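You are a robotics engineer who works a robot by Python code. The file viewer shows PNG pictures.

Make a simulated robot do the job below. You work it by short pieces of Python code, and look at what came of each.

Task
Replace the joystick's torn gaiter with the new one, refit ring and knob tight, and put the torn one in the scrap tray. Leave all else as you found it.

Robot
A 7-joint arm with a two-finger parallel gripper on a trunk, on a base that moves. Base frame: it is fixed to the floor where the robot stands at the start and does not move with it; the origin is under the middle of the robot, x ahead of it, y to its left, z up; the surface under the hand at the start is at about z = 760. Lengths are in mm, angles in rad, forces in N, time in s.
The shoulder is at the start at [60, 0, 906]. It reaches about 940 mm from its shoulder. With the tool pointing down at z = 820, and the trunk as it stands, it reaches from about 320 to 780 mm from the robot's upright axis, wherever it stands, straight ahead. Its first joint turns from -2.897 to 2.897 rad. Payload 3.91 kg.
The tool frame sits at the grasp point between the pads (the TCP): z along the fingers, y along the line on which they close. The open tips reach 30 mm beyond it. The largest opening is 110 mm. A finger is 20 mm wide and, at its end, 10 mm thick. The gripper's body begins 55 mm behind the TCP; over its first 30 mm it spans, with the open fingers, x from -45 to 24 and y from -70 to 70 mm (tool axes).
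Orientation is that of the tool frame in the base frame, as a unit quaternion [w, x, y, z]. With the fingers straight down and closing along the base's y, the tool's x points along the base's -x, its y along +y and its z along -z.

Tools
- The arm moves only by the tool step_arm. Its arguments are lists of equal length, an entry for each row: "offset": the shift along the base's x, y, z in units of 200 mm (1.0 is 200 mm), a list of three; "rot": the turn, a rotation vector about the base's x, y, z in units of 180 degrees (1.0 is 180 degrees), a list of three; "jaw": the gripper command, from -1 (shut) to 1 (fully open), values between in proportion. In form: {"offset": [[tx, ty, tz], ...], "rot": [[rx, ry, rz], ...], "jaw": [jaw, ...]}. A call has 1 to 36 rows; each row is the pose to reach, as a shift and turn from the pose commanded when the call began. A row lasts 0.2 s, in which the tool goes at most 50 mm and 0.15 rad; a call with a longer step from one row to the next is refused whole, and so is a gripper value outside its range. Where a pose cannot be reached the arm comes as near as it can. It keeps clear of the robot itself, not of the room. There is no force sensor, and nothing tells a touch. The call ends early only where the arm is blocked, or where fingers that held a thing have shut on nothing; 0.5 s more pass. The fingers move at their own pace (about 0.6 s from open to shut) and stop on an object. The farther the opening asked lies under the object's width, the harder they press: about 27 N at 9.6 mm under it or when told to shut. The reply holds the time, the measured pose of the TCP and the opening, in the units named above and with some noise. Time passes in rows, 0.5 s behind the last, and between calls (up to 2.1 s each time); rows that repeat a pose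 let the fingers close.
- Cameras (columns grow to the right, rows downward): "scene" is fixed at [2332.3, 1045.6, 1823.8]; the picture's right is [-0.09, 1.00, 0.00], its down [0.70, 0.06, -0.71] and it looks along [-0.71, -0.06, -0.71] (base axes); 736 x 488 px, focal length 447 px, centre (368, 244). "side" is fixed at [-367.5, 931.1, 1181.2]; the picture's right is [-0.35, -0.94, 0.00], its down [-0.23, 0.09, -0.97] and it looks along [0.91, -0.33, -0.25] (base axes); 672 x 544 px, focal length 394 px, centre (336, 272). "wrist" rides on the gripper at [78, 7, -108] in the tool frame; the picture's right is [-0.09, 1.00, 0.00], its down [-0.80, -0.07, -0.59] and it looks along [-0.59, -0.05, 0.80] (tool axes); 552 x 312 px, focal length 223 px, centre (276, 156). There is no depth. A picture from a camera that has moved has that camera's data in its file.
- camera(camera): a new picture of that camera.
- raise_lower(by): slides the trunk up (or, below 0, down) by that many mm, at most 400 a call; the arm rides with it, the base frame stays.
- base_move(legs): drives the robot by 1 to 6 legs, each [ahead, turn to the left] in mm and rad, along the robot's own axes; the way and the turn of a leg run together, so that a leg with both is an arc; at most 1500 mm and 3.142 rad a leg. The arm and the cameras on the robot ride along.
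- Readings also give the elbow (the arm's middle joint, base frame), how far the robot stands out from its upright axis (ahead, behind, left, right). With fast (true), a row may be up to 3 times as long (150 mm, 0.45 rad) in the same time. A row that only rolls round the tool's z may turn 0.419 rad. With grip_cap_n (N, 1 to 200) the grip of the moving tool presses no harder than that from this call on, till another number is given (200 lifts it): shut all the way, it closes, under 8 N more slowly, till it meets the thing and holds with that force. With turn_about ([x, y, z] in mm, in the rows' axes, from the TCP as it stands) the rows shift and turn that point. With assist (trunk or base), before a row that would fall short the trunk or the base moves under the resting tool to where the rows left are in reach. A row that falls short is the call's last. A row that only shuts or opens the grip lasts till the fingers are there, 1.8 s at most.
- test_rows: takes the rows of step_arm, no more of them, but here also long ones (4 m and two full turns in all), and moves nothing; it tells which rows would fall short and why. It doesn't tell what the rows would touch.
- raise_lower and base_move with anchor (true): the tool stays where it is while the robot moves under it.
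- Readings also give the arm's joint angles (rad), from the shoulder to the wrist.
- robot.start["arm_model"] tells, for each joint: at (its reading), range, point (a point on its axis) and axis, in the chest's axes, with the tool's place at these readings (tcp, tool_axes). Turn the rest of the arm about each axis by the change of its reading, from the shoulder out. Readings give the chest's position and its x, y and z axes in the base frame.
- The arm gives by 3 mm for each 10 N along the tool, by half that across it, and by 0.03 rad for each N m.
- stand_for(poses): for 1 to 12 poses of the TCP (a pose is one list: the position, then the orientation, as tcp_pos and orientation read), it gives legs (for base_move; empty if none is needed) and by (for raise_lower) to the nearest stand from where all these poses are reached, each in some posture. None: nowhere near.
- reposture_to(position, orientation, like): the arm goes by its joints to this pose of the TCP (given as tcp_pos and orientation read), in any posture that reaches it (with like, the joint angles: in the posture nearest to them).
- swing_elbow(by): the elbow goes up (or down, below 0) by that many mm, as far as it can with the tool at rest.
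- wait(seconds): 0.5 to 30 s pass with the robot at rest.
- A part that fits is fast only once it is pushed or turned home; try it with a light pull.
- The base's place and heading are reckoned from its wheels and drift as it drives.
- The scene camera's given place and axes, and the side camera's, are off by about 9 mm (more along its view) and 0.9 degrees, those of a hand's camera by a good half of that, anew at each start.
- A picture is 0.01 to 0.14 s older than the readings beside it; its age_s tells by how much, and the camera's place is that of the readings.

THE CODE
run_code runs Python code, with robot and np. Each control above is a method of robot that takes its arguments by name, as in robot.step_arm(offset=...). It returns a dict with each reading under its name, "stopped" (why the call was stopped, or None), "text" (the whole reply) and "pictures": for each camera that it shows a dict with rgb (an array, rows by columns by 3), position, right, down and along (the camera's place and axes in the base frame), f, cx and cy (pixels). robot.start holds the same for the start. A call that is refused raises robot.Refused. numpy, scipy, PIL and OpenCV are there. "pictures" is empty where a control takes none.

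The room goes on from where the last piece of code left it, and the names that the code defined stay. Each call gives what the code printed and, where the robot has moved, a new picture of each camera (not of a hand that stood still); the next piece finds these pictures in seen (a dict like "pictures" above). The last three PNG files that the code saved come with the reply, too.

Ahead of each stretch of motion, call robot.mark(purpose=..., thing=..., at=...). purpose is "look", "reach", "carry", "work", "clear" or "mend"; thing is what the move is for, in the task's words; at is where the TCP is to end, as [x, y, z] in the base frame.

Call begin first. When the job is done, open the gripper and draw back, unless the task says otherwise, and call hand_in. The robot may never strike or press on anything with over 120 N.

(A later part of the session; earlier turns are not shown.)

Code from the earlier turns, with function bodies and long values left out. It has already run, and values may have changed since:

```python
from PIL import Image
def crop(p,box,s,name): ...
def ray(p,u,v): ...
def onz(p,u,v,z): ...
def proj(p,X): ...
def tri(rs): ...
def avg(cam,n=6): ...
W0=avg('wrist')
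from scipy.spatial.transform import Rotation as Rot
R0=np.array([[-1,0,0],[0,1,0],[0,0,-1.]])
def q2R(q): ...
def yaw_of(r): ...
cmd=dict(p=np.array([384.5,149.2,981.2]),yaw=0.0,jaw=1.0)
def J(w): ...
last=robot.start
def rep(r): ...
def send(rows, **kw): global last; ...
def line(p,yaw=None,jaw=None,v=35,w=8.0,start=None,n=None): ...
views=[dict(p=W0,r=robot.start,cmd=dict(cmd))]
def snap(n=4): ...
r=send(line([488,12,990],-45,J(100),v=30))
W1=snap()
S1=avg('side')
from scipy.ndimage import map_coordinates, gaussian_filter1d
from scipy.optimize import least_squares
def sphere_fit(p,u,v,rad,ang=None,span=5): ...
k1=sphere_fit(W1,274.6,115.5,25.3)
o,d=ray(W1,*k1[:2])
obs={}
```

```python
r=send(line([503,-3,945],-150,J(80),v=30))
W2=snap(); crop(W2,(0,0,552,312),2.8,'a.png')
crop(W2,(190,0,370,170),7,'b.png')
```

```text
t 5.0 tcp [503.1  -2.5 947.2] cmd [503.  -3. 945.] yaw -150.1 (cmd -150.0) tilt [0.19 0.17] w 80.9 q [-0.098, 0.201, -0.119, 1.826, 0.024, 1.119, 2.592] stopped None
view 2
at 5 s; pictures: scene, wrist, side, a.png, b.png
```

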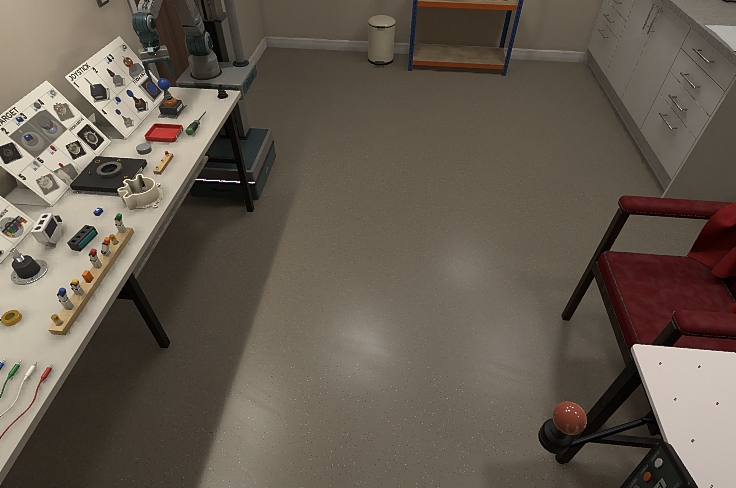

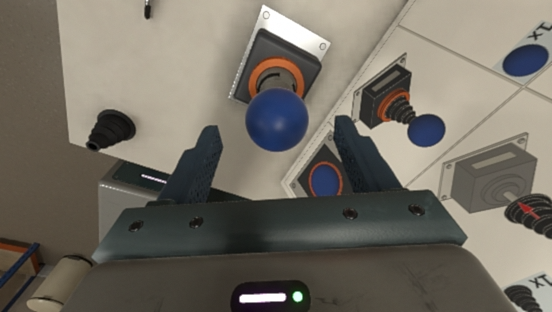

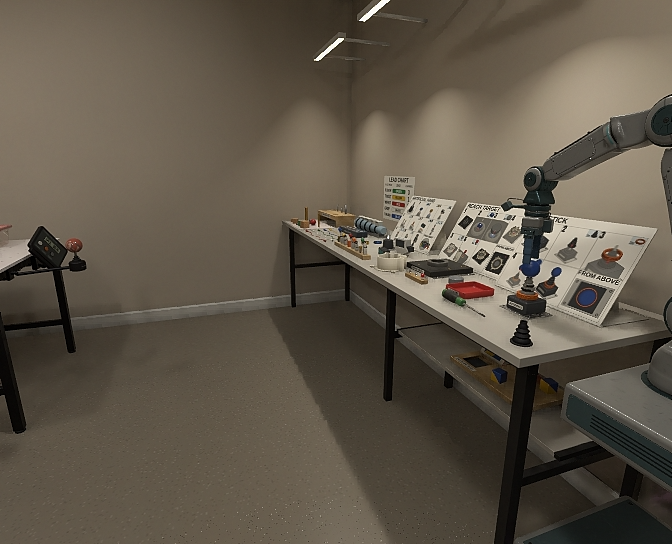

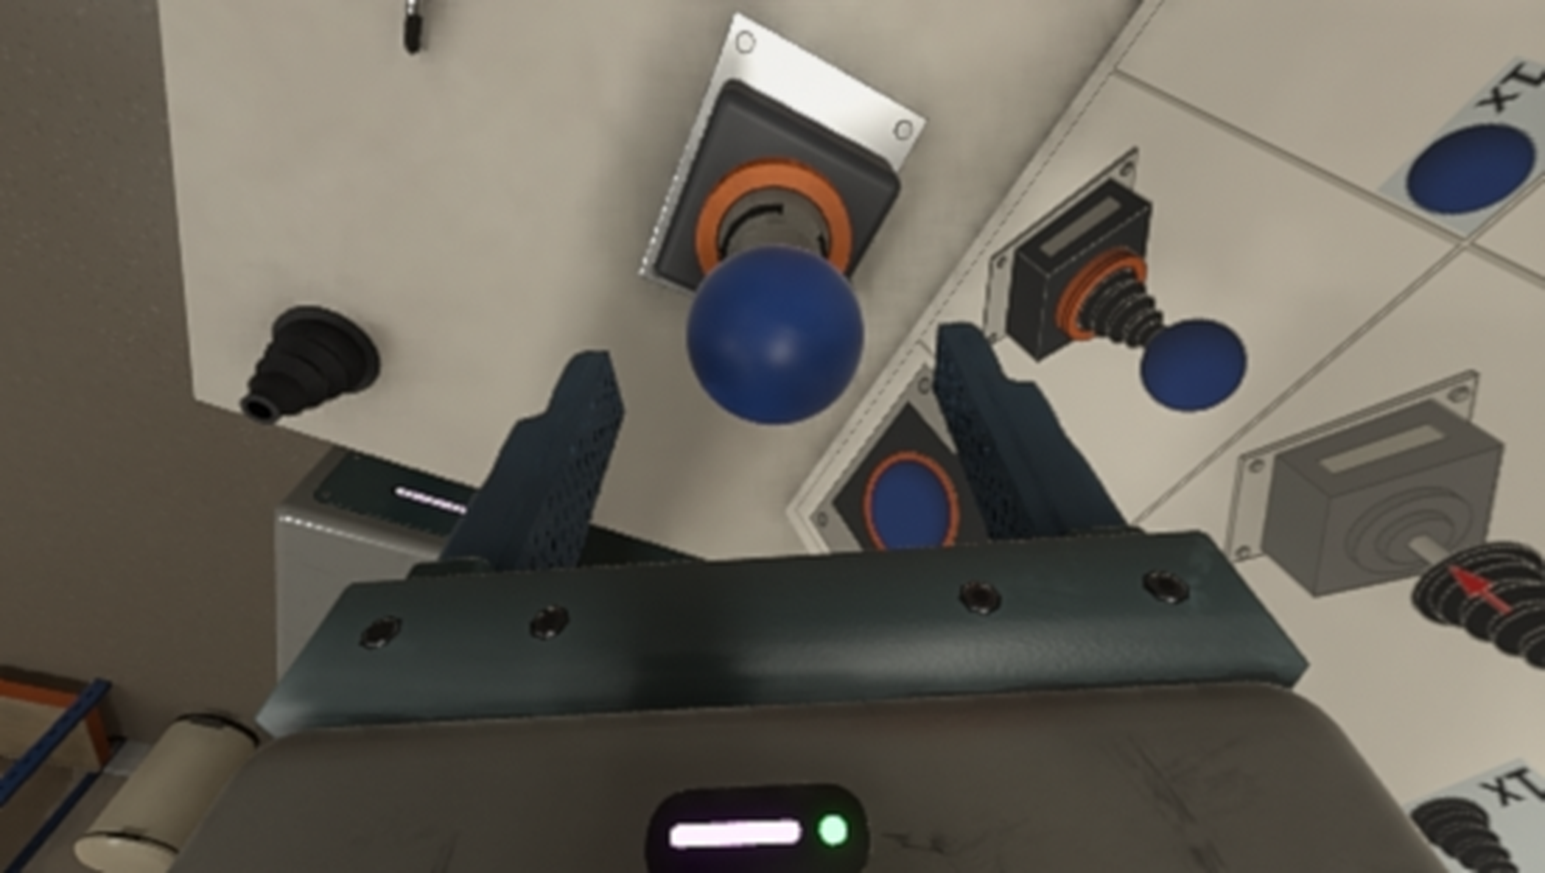

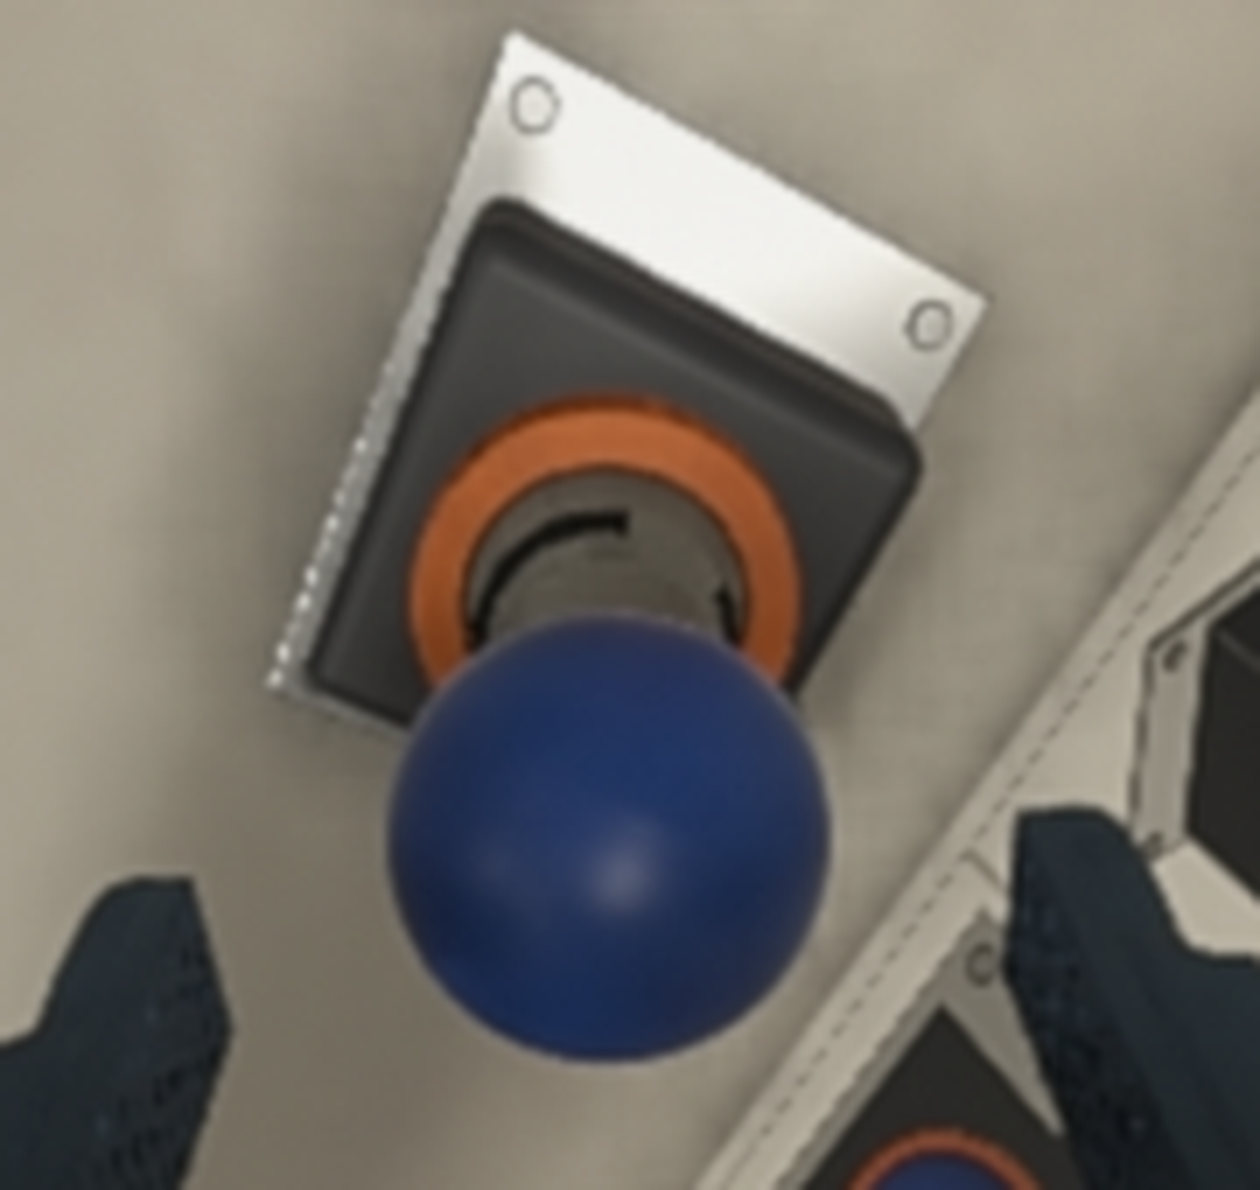

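```python
from PIL import ImageDraw
def tiles(items,name,half=10,s=12,cols=6):
    n=len(items);rows=(n+cols-1)//cols;T=2*half*s
    out=Image.new('RGB',(cols*(T+4),rows*(T+4)))
    for k,(lab,p,u,v) in enumerate(items):
        im=Image.fromarray(p['rgb']).transform((T,T),Image.EXTENT,(u-half,v-half,u+half,v+half),Image.BICUBIC)
        d=ImageDraw.Draw(im);c=T/2
        d.line([(c-10,c),(c+10,c)],fill=(0,255,0));d.line([(c,c-10),(c,c+10)],fill=(0,255,0));d.text((3,3),lab,fill=(255,0,255))
        out.paste(im,((k%cols)*(T+4),(k//cols)*(T+4)))
    out.save(name)
obs['c2'][2]=(190+266/7,688/7)
obs['c3'][2]=(190+512/7,28/7)
obs['c4']={2:(190+990/7,298/7)}
obs['s2']={0:(140+67.4,90+23.2),1:(210+423/8,10+148/8)}
obs['s3']={0:(140+82,90+73.6),2:(190+534/7,105/7)}
obs['s4']={2:(190+929/7,324/7)}
obs['gtop']={0:(255+45.1,21.3),2:(259/2.8,408/2.8)}
obs['sd']={0:(708/2.5,330/2.5),2:(413/2.8,52/2.8)}
obs['bs1']={0:(193/2.5,152/2.5),1:(287/2.8,302/2.8)}
obs['bs2']={0:(291/2.5,330/2.5),1:(586/2.8,324/2.8),2:(190+982/7,962/7)}
obs['bs1']={0:(193/2.5,152/2.5),1:(396/2.8,190/2.8),2:(822/2.8,519/2.8)}
obs['bs3']={0:(3/2.5,198/2.5),1:(287/2.8,302/2.8)}
obs['bk']={0:(528/6,120+501/6),1:(642/2.8,529/2.8),2:(1193/2.8,364/2.8)}
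obs['bcor']={0:(221/2.5,94/2.5),1:(384/2.8,124/2.8),2:(787/2.8,512/2.8)}
obs['p2a']={0:(348/6,120+564/6),2:(1241/2.8,456/2.8)}
obs['p2b']={0:(391/6,120+769/6),2:(1476/2.8,371/2.8)}
obs['p5a']={0:(836/6,120+258/6),1:(690/2.8,382/2.8),2:(190+1174/7,657/7)}
it=[(k+str(i),views[i]['p'],*uv) for k,o_ in obs.items() for i,uv in o_.items()]
tiles(it[:20],'a.png',cols=5);tiles(it[20:],'b.png',cols=5)
k2=sphere_fit(W2,190+609/7-.5,838/7-.5,31.7)
for v in views:
    R=q2R(v['r']['orientation']);p=v['p']
    print((R.T@(p['position']-v['r']['tcp_pos'])).round(1),(R.T@p['along']).round(4),(R.T@p['right']).round(4))
for i in range(4):
    r=robot.camera(camera='wrist');p=r['pictures']['wrist'];print(p['position'],p['along'],list(r.keys()))
```

```text
sphere [2.764376e+02 1.203486e+02 1.382000e-01] rms 0.45 72
[  78.3    9.9 -108.6] [-0.5913 -0.0535  0.8046] [-9.030e-02  9.959e-01 -2.000e-04]
[  76.7    8.1 -107.6] [-0.5935 -0.0512  0.8033] [-0.0883  0.9961 -0.0018]
[  77.7    6.3 -109.1] [-0.5914 -0.0535  0.8046] [-0.0886  0.996   0.001 ]
[ 574.    31.1 1056. ] [-0.542  -0.2509 -0.802 ] ['stopped', 'text', 'taken', 'pictures']
[ 574.    31.1 1056. ] [-0.542  -0.2509 -0.802 ] ['stopped', 'text', 'taken', 'pictures']
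[ 574.    31.1 1056. ] [-0.542  -0.2509 -0.802 ] ['stopped', 'text', 'taken', 'pictures']
[ 574.    31.1 1056. ] [-0.542  -0.2509 -0.802 ] ['stopped', 'text', 'taken', 'pictures']
at 5 s; pictures: a.png, b.png
```

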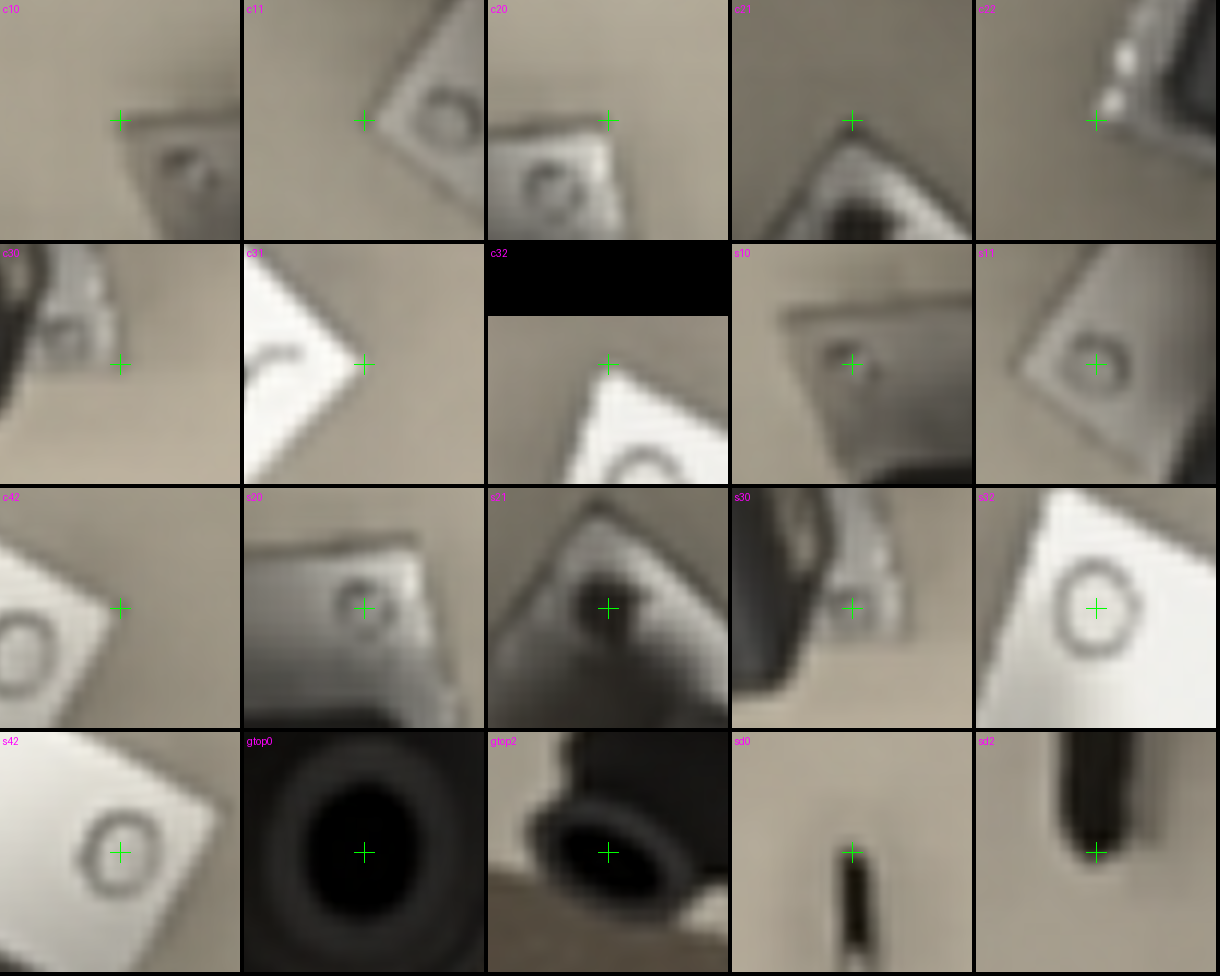

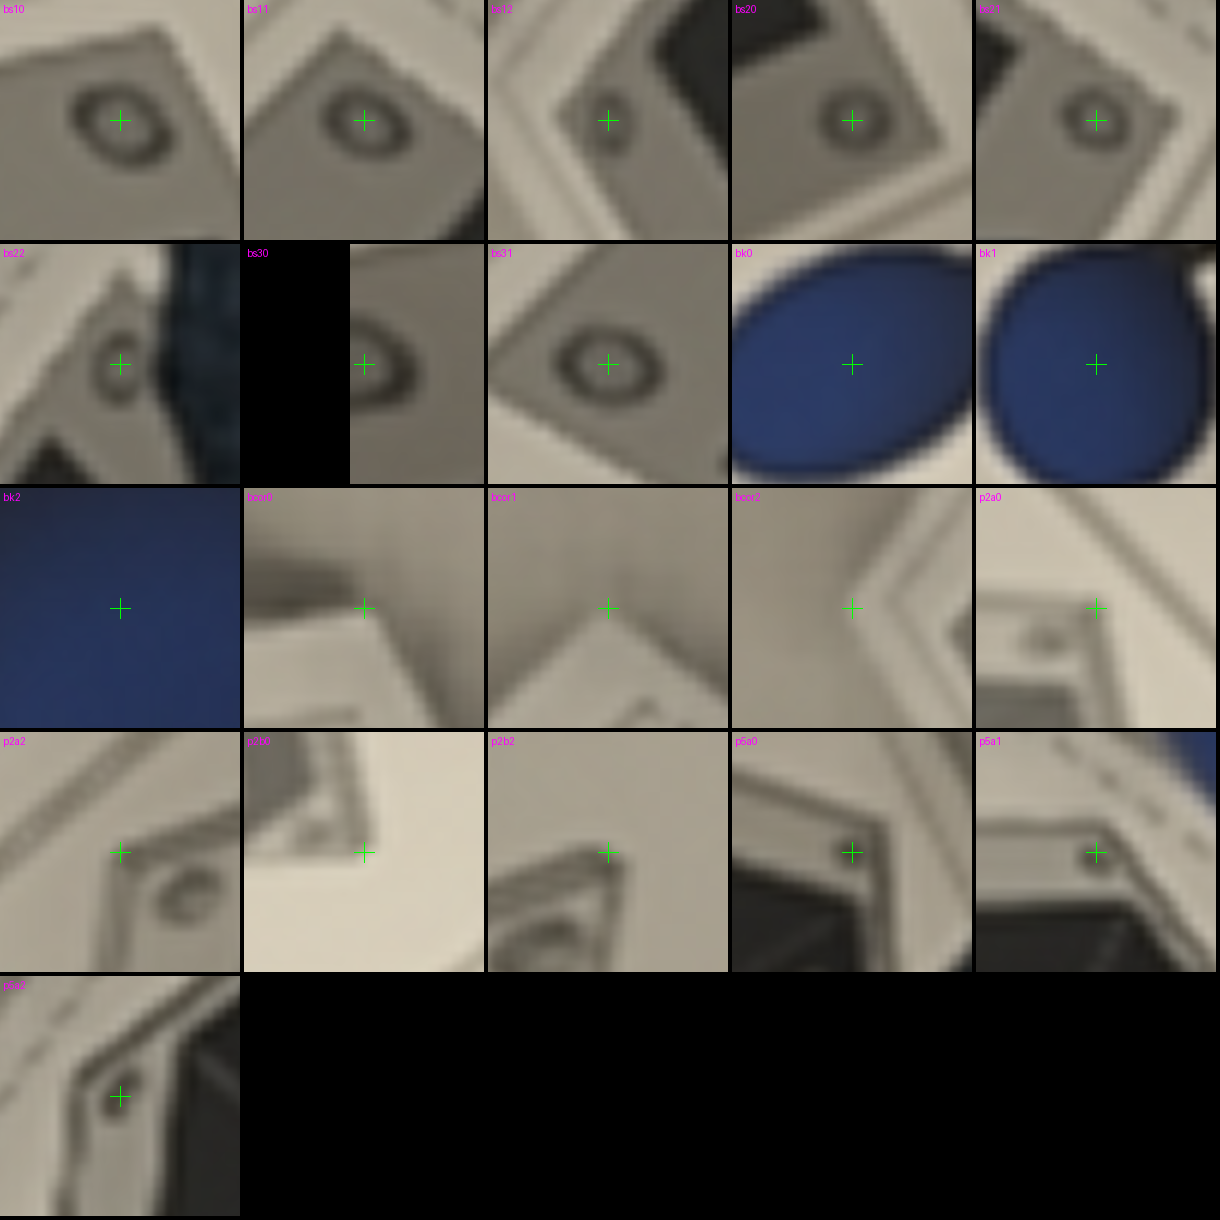

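```python
def camR(p): return np.stack([p['right'],p['down'],p['along']],1)
def corr(p,c,e=None):
    R=camR(p);q=dict(p)
    pos=p['position']+R@c[:3]; R=R@Rot.from_rotvec(c[3:6]).as_matrix()
    if e is not None: pos=pos+e[:3]; R=Rot.from_rotvec(e[3:]).as_matrix()@R
    q.update(position=pos,right=R[:,0],down=R[:,1],along=R[:,2],f=p['f']*(1+c[6]));return q
sph={1:k1+[.5,.5,0],2:k2+[.5,.5,0]}
# camera nominal in the tool frame
al=np.array([-0.5914,-0.0530,0.8046]);ri=np.array([-0.0892,0.996,0]);al/=np.linalg.norm(al);ri-=al*(ri@al);ri/=np.linalg.norm(ri)
PT=dict(position=np.array([77.7,7.0,-108.4]),right=ri,down=np.cross(al,ri),along=al,f=222.9,cx=276.,cy=156.)
def BA(vs,sp=0.7,sr=0.002,extra=None):
    names=[k for k,o_ in obs.items() if len([i for i in o_ if i in vs])>1]
    X0=[tri([ray(views[i]['p'],*uv) for i,uv in obs[k].items() if i in vs])[0] for k in names]
    x0=np.r_[np.zeros(7),np.zeros(6*len(vs)),503,-3,895,25,np.ravel(X0)]
    def un(x):
        n=7+6*len(vs); return x[:7],x[7:n].reshape(-1,6),x[n:n+4],dict(zip(names,x[n+4:].reshape(-1,3)))
    def f(x):
        c,e,K,X=un(x);ps={i:corr(views[i]['p'],c,e[j]) for j,i in enumerate(vs)}
        r=[c[:3]/4,c[3:6]/0.008,[c[6]/0.003],e[:,:3].ravel()/sp,e[:,3:].ravel()/sr]
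        for k in names:
            for i,uv in obs[k].items():
                if i in vs: r.append((proj(ps[i],X[k])-uv)/0.35)
        for i,s in sph.items():
            if i in vs:
                r.append((proj(ps[i],K[:3])-s[:2])/0.2); r.append([(np.arcsin(K[3]/np.linalg.norm(K[:3]-ps[i]['position']))-s[2])*223/0.15])
        if extra: r.append(extra(c,K,X))
        return np.concatenate(r)
    s=least_squares(f,x0,loss='soft_l1',x_scale='jac')
    cov=np.linalg.inv(s.jac.T@s.jac);sd=un(np.sqrt(np.diag(cov)))
    c,e,K,X=un(s.x)
    print('rms',s.fun.std().round(2),'c',c.round(4),'sd',sd[0].round(4));print(e.round(4));print('K',K.round(2),sd[2].round(2))
    for k in names: print(k,X[k].round(1),end='; ')
    print()
    return c,e,K,X
np.set_printoptions(suppress=True,linewidth=160)
c,e,K,X=BA([0,1,2])
pt=corr(PT,c)
for uv in [(190+192/7,877/7),(190+233/7,1025/7),(190+1017/7,812/7),(190+1003/7,965/7)]: print(onz(pt,*uv,30).round(1),onz(PT,*uv,30).round(1))
```

```text
rms 0.6 c [-1.6948 -3.3925 -2.2008 -0.0007  0.0017  0.0019 -0.    ] sd [1.0026 3.4322 4.2385 0.0026 0.0042 0.0053 0.0029]
[[ 0.1068 -0.1431  0.3421 -0.0003 -0.0009 -0.0014]
 [-0.1215  0.1978  0.2672  0.0003  0.0004  0.0008]
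 [ 0.0141 -0.0503 -0.9196 -0.0003 -0.0005  0.0004]]
K [500.18  -2.64 892.76  25.21] [0.81 0.72 5.83 0.33]
c1 [440.4 -47.1 758.8]; c2 [441.   43.  760.4]; c3 [560.3  40.8 760.9]; s1 [448.2 -40.  759.8]; s2 [449.   34.6 762.8]; s3 [552.5  33.8 762.5]; gtop [330.6 181.2 814.6]; sd [494.  152.7 763.7]; bs1 [ 351.5 -103.9  785.3]; bs2 [ 457.1 -107.3  785.8]; bs3 [ 351.2 -140.4  850.5]; bk [ 537.3 -153.4  857.3]; bcor [329.2 -91.  762.6]; p2a [ 523.8 -167.5  888. ]; p2b [ 578.4 -180.1  906. ]; p5a [ 524.5 -105.5  779.5]; 
[ 10.5 -41.5  30. ] [  6.3 -40.6  30. ]
[ -7.4 -41.5  30. ] [-11.6 -40.6  30. ]
[10.2 40.1 30. ] [ 6.1 41.1 30. ]
[-7.3 39.8 30. ] [-11.4  40.9  30. ]
at 5 s; pictures: none, as the robot has not moved
```

```python
def mk(rows):
    return dict(offset=[((np.array(p)-cmd['p'])/200).tolist() for p,y,j in rows],rot=[[0,0,float(y-cmd['yaw'])/180] for p,y,j in rows],jaw=[float(j) for p,y,j in rows])
def tcp_from(p):
    R=camR(p)@camR(PT).T
    return p['position']-R@PT['position'],R
def send(rows,**kw):
    global last
    r=robot.step_arm(**mk(rows),**kw)
    cmd.update(p=np.array(rows[-1][0],float),yaw=float(rows[-1][1]),jaw=float(rows[-1][2]))
    last=r; rep(r)
    if r['stopped']: print(r['text'])
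    return r
def snap(n=4):
    p=avg('wrist',n); views.append(dict(p=p,r=last,cmd=dict(cmd))); print('view',len(views)-1,'tcp(cam)',tcp_from(p)[0].round(1)); return p
print([tcp_from(v['p'])[0].round(1) for v in views])
AX=np.array([500.3,-2.8])
print(robot.test_rows(**mk([([*AX,906],-162,0)]+line([*AX,908],165,w=20,start=([*AX,906],-162,0))))['text'])
robot.mark(purpose='reach',thing='knob',at=[500.3,-2.8,906])
rows=line([*AX,906],-162,J(62),v=14)
rows+= [(rows[-1][0],-162,-1)]
r=send(rows)
W3=snap(); crop(W3,(150,40,400,220),5,'a.png')
```

```text
[array([384.1, 151.8, 981.8]), array([489.9,  13.3, 989. ]), array([502.8,  -1.8, 947.9])]
every row is in reach
t 6.9 tcp [500.6  -3.7 908.3] cmd [500.3  -2.8 906. ] yaw -162.2 (cmd -162.0) tilt [-0.13  0.1 ] w 49.4 q [-0.12, 0.232, -0.147, 1.906, 0.035, 1.005, 2.789] stopped None
view 3 tcp(cam) [500.7  -3.3 907.3]
at 7 s; pictures: scene, wrist, side, a.png
```

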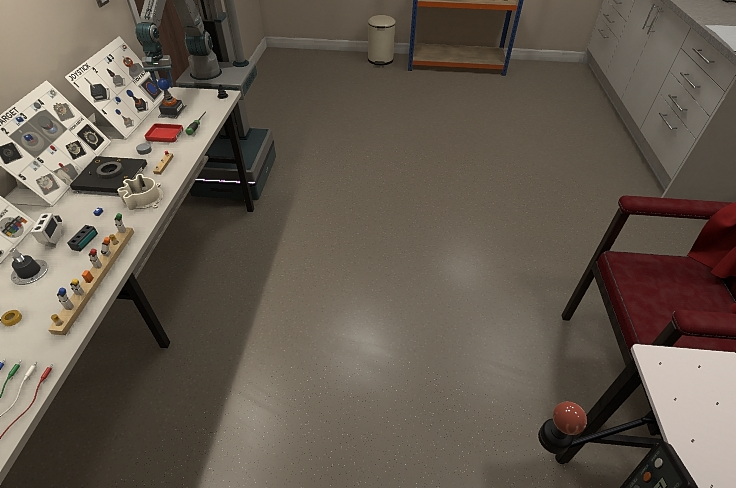

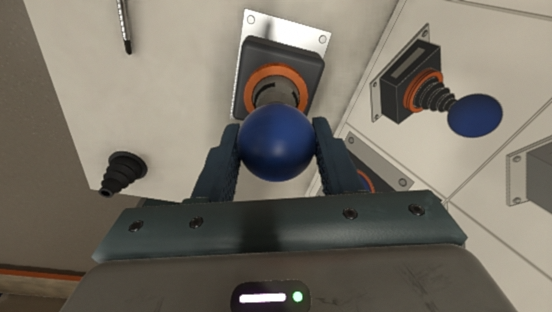

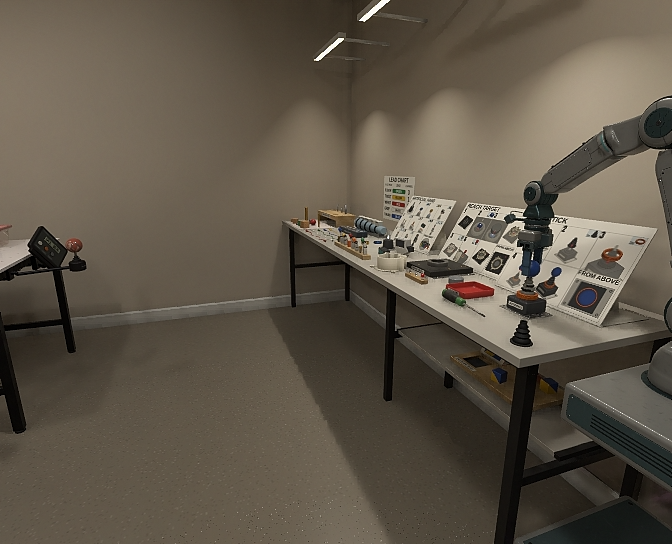

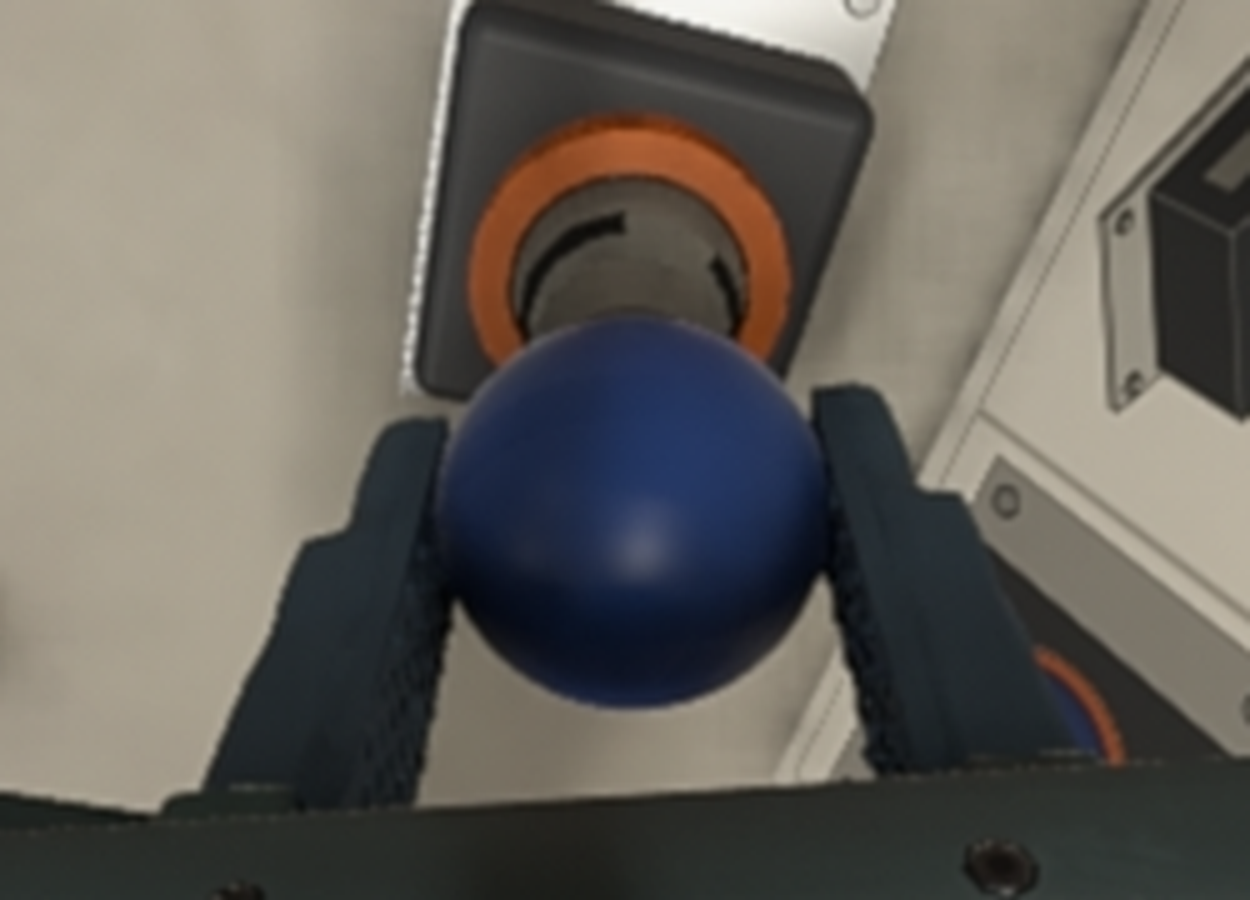

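```python
robot.mark(purpose='work',thing='knob',at=[500.3,-2.8,908])
r=send(line([*AX,907],18,w=18))
W4=snap(); crop(W4,(150,0,400,220),5,'a.png')
ang=list(range(20,161,4))+list(range(205,336,4))
k3=sphere_fit(W3,276.3,142.2,39,ang);k4=sphere_fit(W4,276.3,142.2,39,ang)
pt=corr(PT,c)
for k in (k3,k4):
    o,d=ray(pt,k[0]+.5,k[1]+.5);print(o+d*25.1/np.sin(k[2]))
```

```text
t 9.6 tcp [501.3  -3.3 908.4] cmd [500.3  -2.8 907. ] yaw 17.9 (cmd 18.0) tilt [-0.1  -0.13] w 49.4 q [0.22, 0.239, 0.246, 1.897, -0.065, 1.011, -0.262] stopped None
view 4 tcp(cam) [501.9  -4.  908.3]
sphere [276.197  142.7187   0.1726] rms 0.68 65
sphere [276.0031 142.7372   0.1725] rms 1.01 67
[ 2.14959018 -0.74303427 14.13018151]
[ 2.09628816 -0.87481588 14.20767555]
at 10 s; pictures: scene, wrist, side, a.png
```

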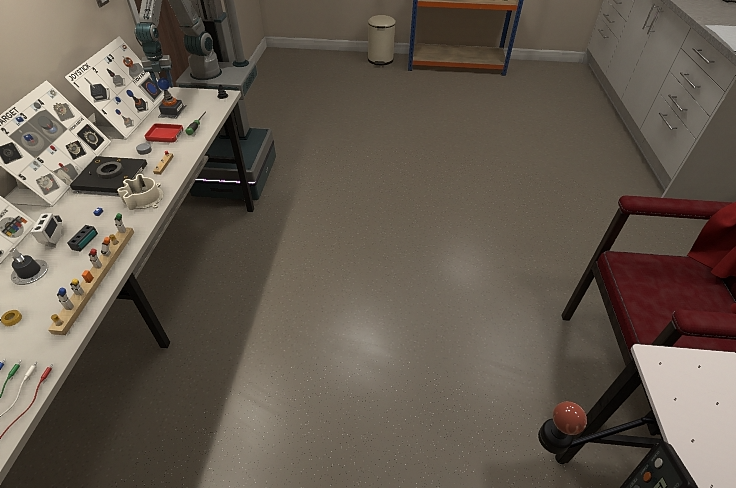

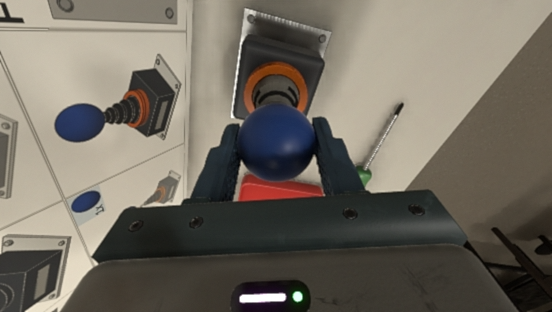

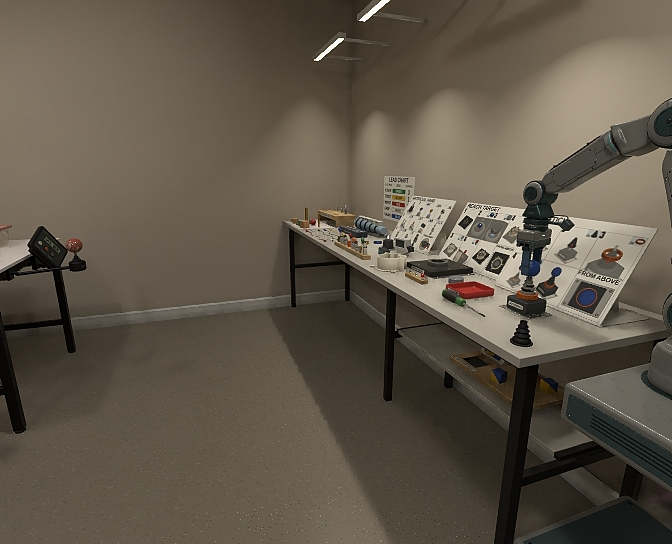

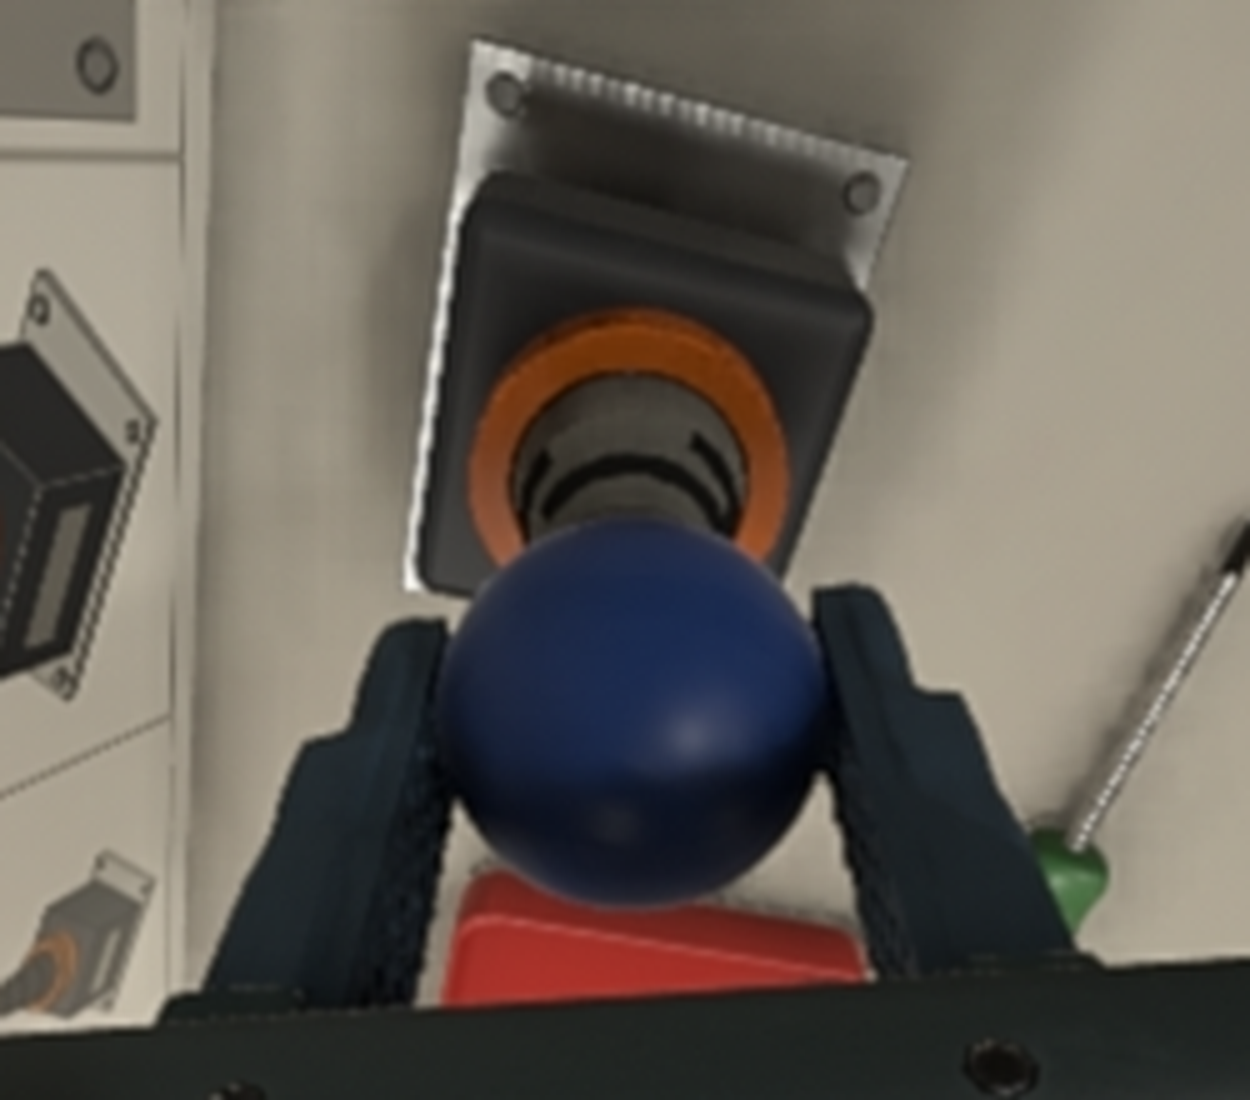

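```python
r=send(line([*AX,909.5],165,w=18))
W5=snap(); crop(W5,(150,0,400,220),5,'a.png')
S5=avg('side');crop(S5,(500,230,570,325),10,'b.png')
def circ(C,R,a):
    a=np.radians(a);return np.stack([C[0]+R*np.cos(a),C[1]+R*np.sin(a),C[2]+0*a],-1)
def edge_pts(p,rgb,C,R,angs,metric,sign,span=3):
    m=metric(rgb.astype(float));out=[]
    for a in angs:
        q=proj(p,circ(C,R,a));t=proj(p,circ(C,R,a+1))-q;n=np.array([t[1],-t[0]]);n/=np.linalg.norm(n)
        if n@(proj(p,circ(C,R+1,a))-q)<0:n=-n
        s=np.arange(-span-1,span+1.01,0.05)
        pr=map_coordinates(m,[q[1]-.5+s*n[1],q[0]-.5+s*n[0]],order=1)
        g=sign*gaussian_filter1d(pr,12,order=1);i=np.argmax(g[20:-20])+20
        if 20<i<len(s)-21: out.append(q+s[i]*n)
    return np.array(out)
def fit_circle(p,pts,C,R,fix='R'):
    def f(x):
        z,RR=(x[2],R) if fix=='R' else (C[2],x[2])
        Q=np.array([onz(p,*q,z) for q in pts]);return np.hypot(Q[:,0]-x[0],Q[:,1]-x[1])-RR
    s=least_squares(f,[C[0],C[1],C[2] if fix=='R' else R],loss='soft_l1',f_scale=0.2)
    return s.x,s.fun.std()
org=lambda im: im[...,0]-im[...,2]
for W in (W3,W4,W5):
    C=np.array([2,-.8,92.])
    for it_ in range(2):
        pi_=edge_pts(pt,W['rgb'],C,21.5,np.arange(-105,106,5),org,1)
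        x,sd=fit_circle(pt,pi_,C,21.5,'z');C[:2]=x[:2]
    po=edge_pts(pt,W['rgb'],C,29,np.r_[-115:-65:3,65:115:3],org,-1)
    print(x.round(2),sd.round(2),fit_circle(pt,po,C,29,'z'))
k=sphere_fit(W5,276.3,142.2,39,ang);o,d=ray(pt,k[0]+.5,k[1]+.5);print(o+d*25.1/np.sin(k[2]))
```

```text
t 11.7 tcp [500.3  -3.6 909.7] cmd [500.3  -2.8 909.5] yaw 164.7 (cmd 165.0) tilt [0.03 0.23] w 49.4 q [0.576, 0.283, 0.672, 1.901, -0.208, 1.03, -2.688] stopped None
view 5 tcp(cam) [501.8  -3.2 909.8]
[ 0.7  -1.26 22.42] 0.08 (array([ 1.05623593, -1.24797609, 30.00946712]), np.float64(0.10413141477073437))
[ 1.58 -1.18 22.19] 0.12 (array([ 1.54780302, -1.32260976, 29.86441478]), np.float64(0.10344662486986897))
[ 1.33 -1.13 22.17] 0.13 (array([ 1.36416128, -1.23154617, 29.78466671]), np.float64(0.08693123715935488))
sphere [276.1613 142.7716   0.1726] rms 0.51 68
[ 2.11031201 -0.76995665 14.13061113]
at 12 s; pictures: scene, wrist, side, a.png, b.png
```

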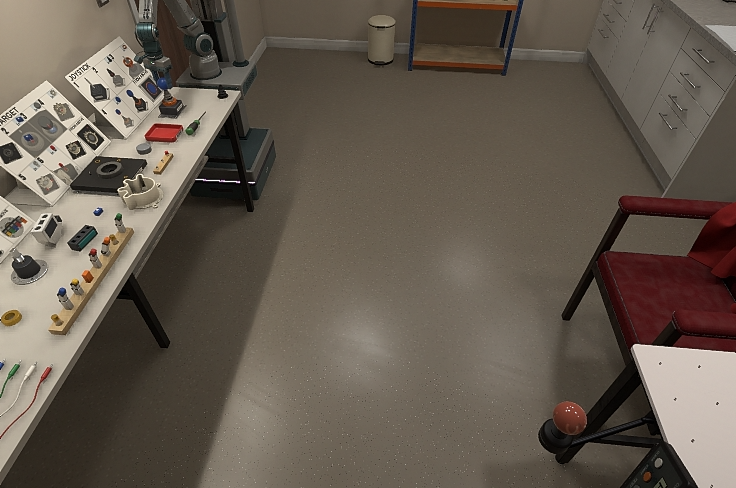

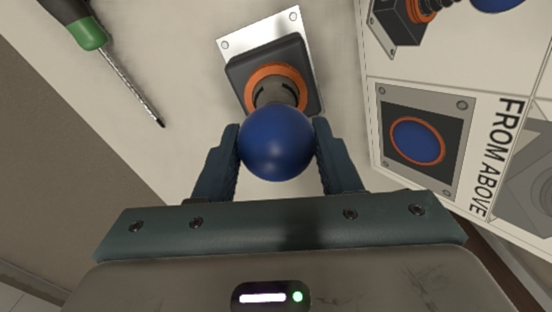

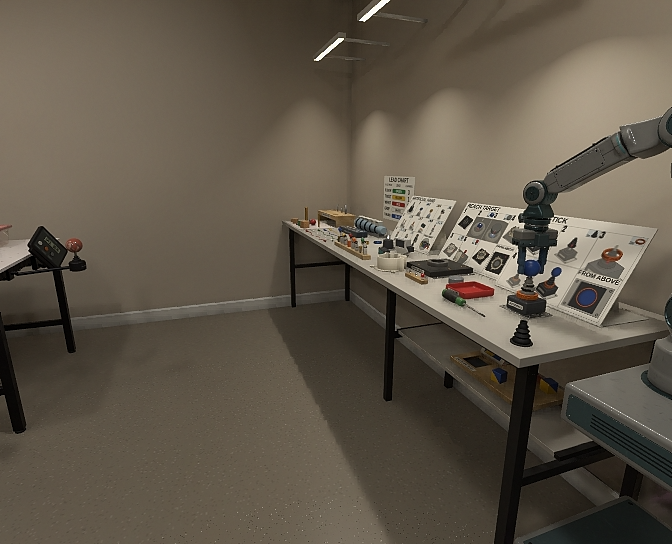

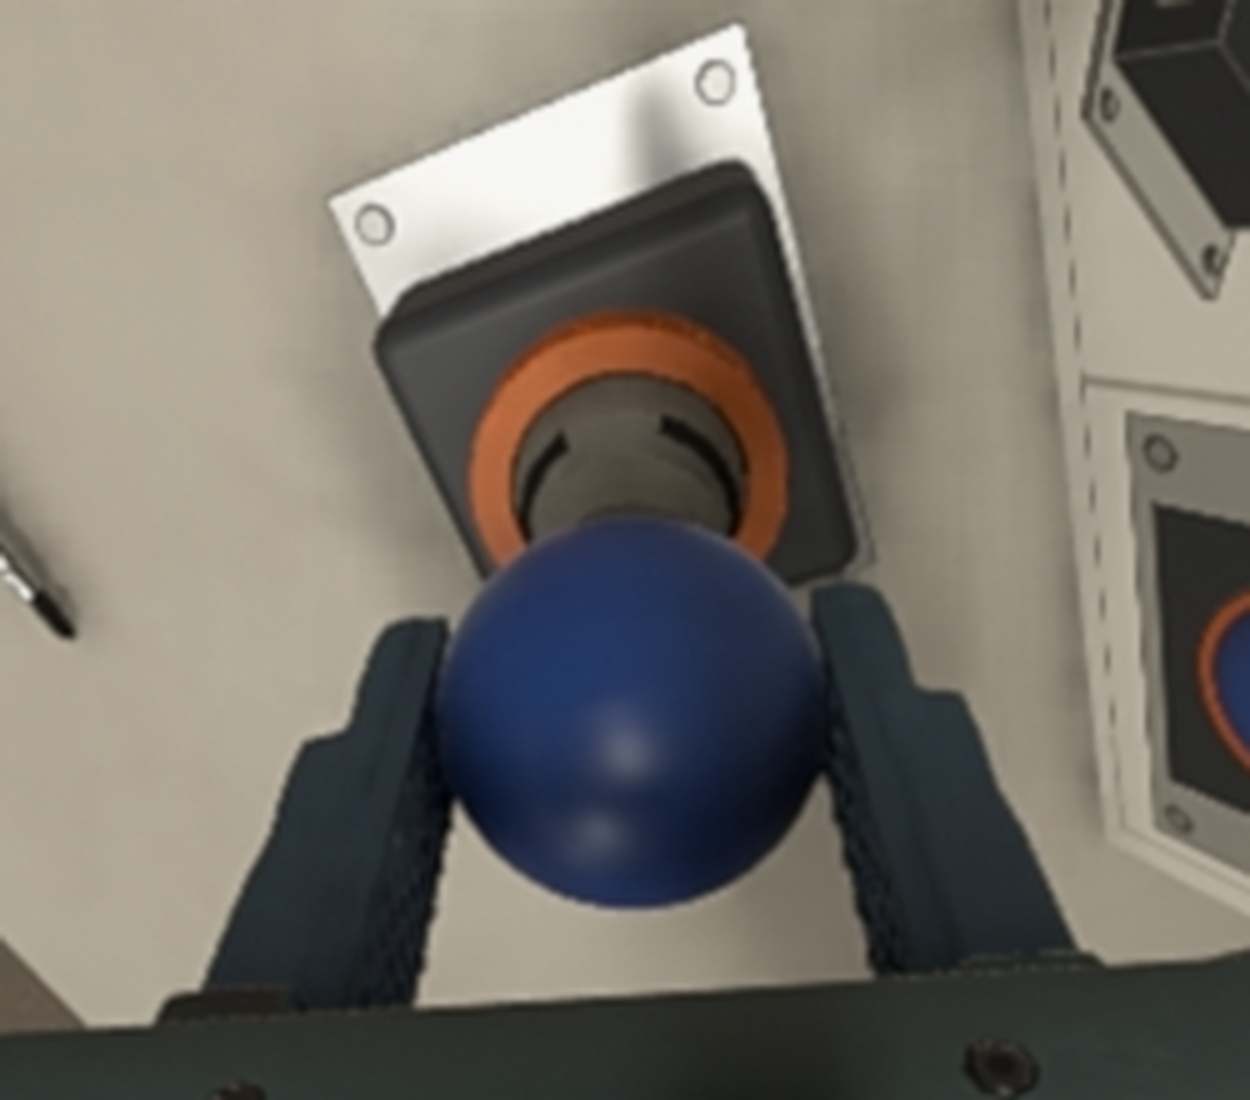

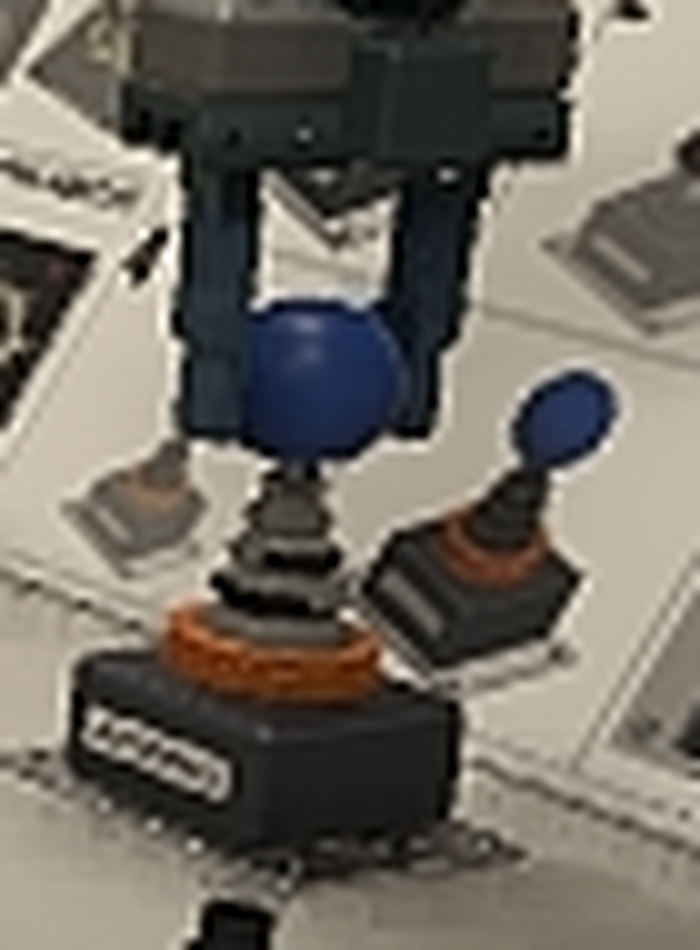

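```python
def ringpos(W,z=92.,xy=(1.3,-1.2)):
    C=np.array([*xy,z])
    for it_ in range(3):
        pi_=edge_pts(pt,W['rgb'],C,22.4,np.arange(-105,106,4),org,1)
        po=edge_pts(pt,W['rgb'],C,30,np.r_[-115:-65:3,65:115:3],org,-1)
        def f(x):
            return np.concatenate([np.hypot(*(np.array([onz(pt,*q,x[2]) for q in P_])[:,:2]-x[:2]).T)-R for P_,R in ((pi_,22.35),(po,30.0))])
        s=least_squares(f,C,loss='soft_l1',f_scale=0.2);C=s.x
    print('ring in tool',C.round(2),s.fun.std().round(2));return C
def knobpos(W,u=276.3,v=142.2,rad=39):
    k=sphere_fit(W,u,v,rad,ang);o,d=ray(pt,k[0]+.5,k[1]+.5);K=o+d*25.1/np.sin(k[2]);print('knob in tool',K.round(2));return K
r=send(line([*AX,913]))
W6=snap()
for W in (W3,W4,W5,W6): ringpos(W)
knobpos(W6)
```

```text
t 12.1 tcp [500.4  -3.6 909.7] cmd [500.3  -2.8 913. ] yaw 164.7 (cmd 165.0) tilt [0.14 0.21] w 49.4 q [0.576, 0.281, 0.672, 1.901, -0.208, 1.031, -2.688] stopped None
view 6 tcp(cam) [501.8  -3.2 909.8]
ring in tool [ 0.84 -1.25 91.86] 0.11
ring in tool [ 1.1  -1.29 93.03] 0.13
ring in tool [ 0.72 -1.23 93.49] 0.12
ring in tool [ 0.89 -1.24 93.43] 0.12
sphere [276.1723 142.7421   0.1728] rms 0.52 69
knob in tool [ 2.21 -0.75 14.02]
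at 12 s; pictures: scene, wrist, side
```

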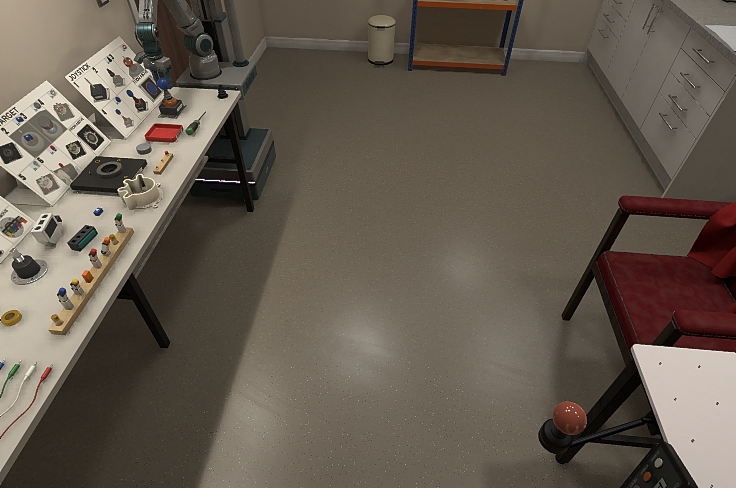

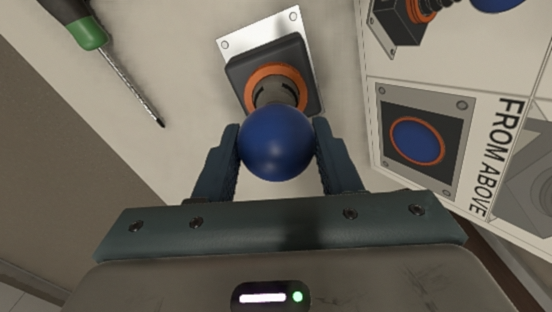

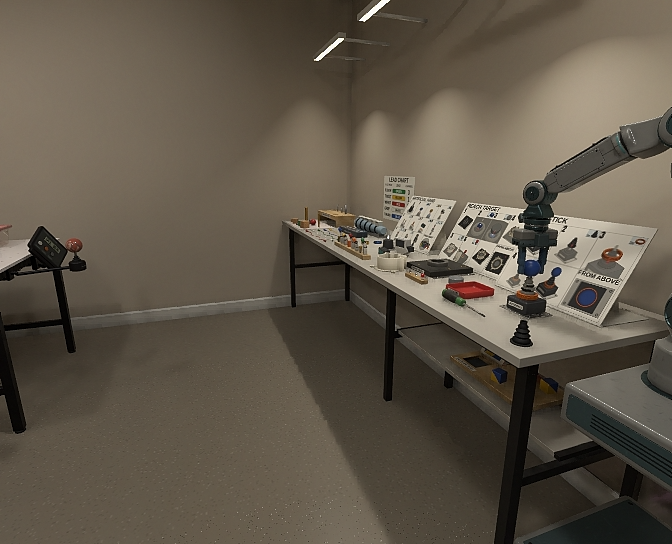

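```python
def seq(*steps):
    rows=[];st=(cmd['p'],cmd['yaw'],cmd['jaw'])
    for s in steps:
        s=dict(s);p=s.pop('p',None)
        if 'z' in s: p=[st[0][0],st[0][1],s.pop('z')]
        if p is None:p=st[0]
        rows+=line(p,start=st,**s);st=rows[-1]
    return rows
robot.mark(purpose='work',thing='knob',at=[500.3,-2.8,912])
r=send(seq(dict(z=908.5),dict(jaw=J(64)),dict(yaw=-162,w=23),dict(jaw=-1)))
W=snap();ringpos(W);knobpos(W)
r=send(seq(dict(z=913,yaw=165,w=20)))
W=snap();ringpos(W,95);knobpos(W)
S5=avg('side');crop(S5,(500,230,570,325),10,'b.png')
```

```text
t 17.0 tcp [500.6  -4.  910.3] cmd [500.3  -2.8 908.5] yaw -162.2 (cmd -162.0) tilt [-0.13  0.1 ] w 49.8 q [-0.108, 0.232, -0.133, 1.899, 0.033, 1.012, 2.791] stopped None
view 7 tcp(cam) [501.   -3.5 908.6]
ring in tool [ 0.55 -1.08 93.78] 0.13
sphere [276.2746 142.4843   0.1713] rms 0.6 68
knob in tool [ 1.68 -0.73 15.13]
t 20.9 tcp [500.4  -3.2 911.1] cmd [500.3  -2.8 913. ] yaw 164.9 (cmd 165.0) tilt [0.02 0.11] w 49.8 q [0.585, 0.283, 0.684, 1.899, -0.208, 1.031, -2.693] stopped None
view 8 tcp(cam) [500.9  -2.7 911.6]
ring in tool [ 0.33 -1.   95.65] 0.12
sphere [276.1418 142.4994   0.1718] rms 0.55 69
knob in tool [ 1.9  -0.8  14.78]
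at 21 s; pictures: scene, wrist, side, b.png
```

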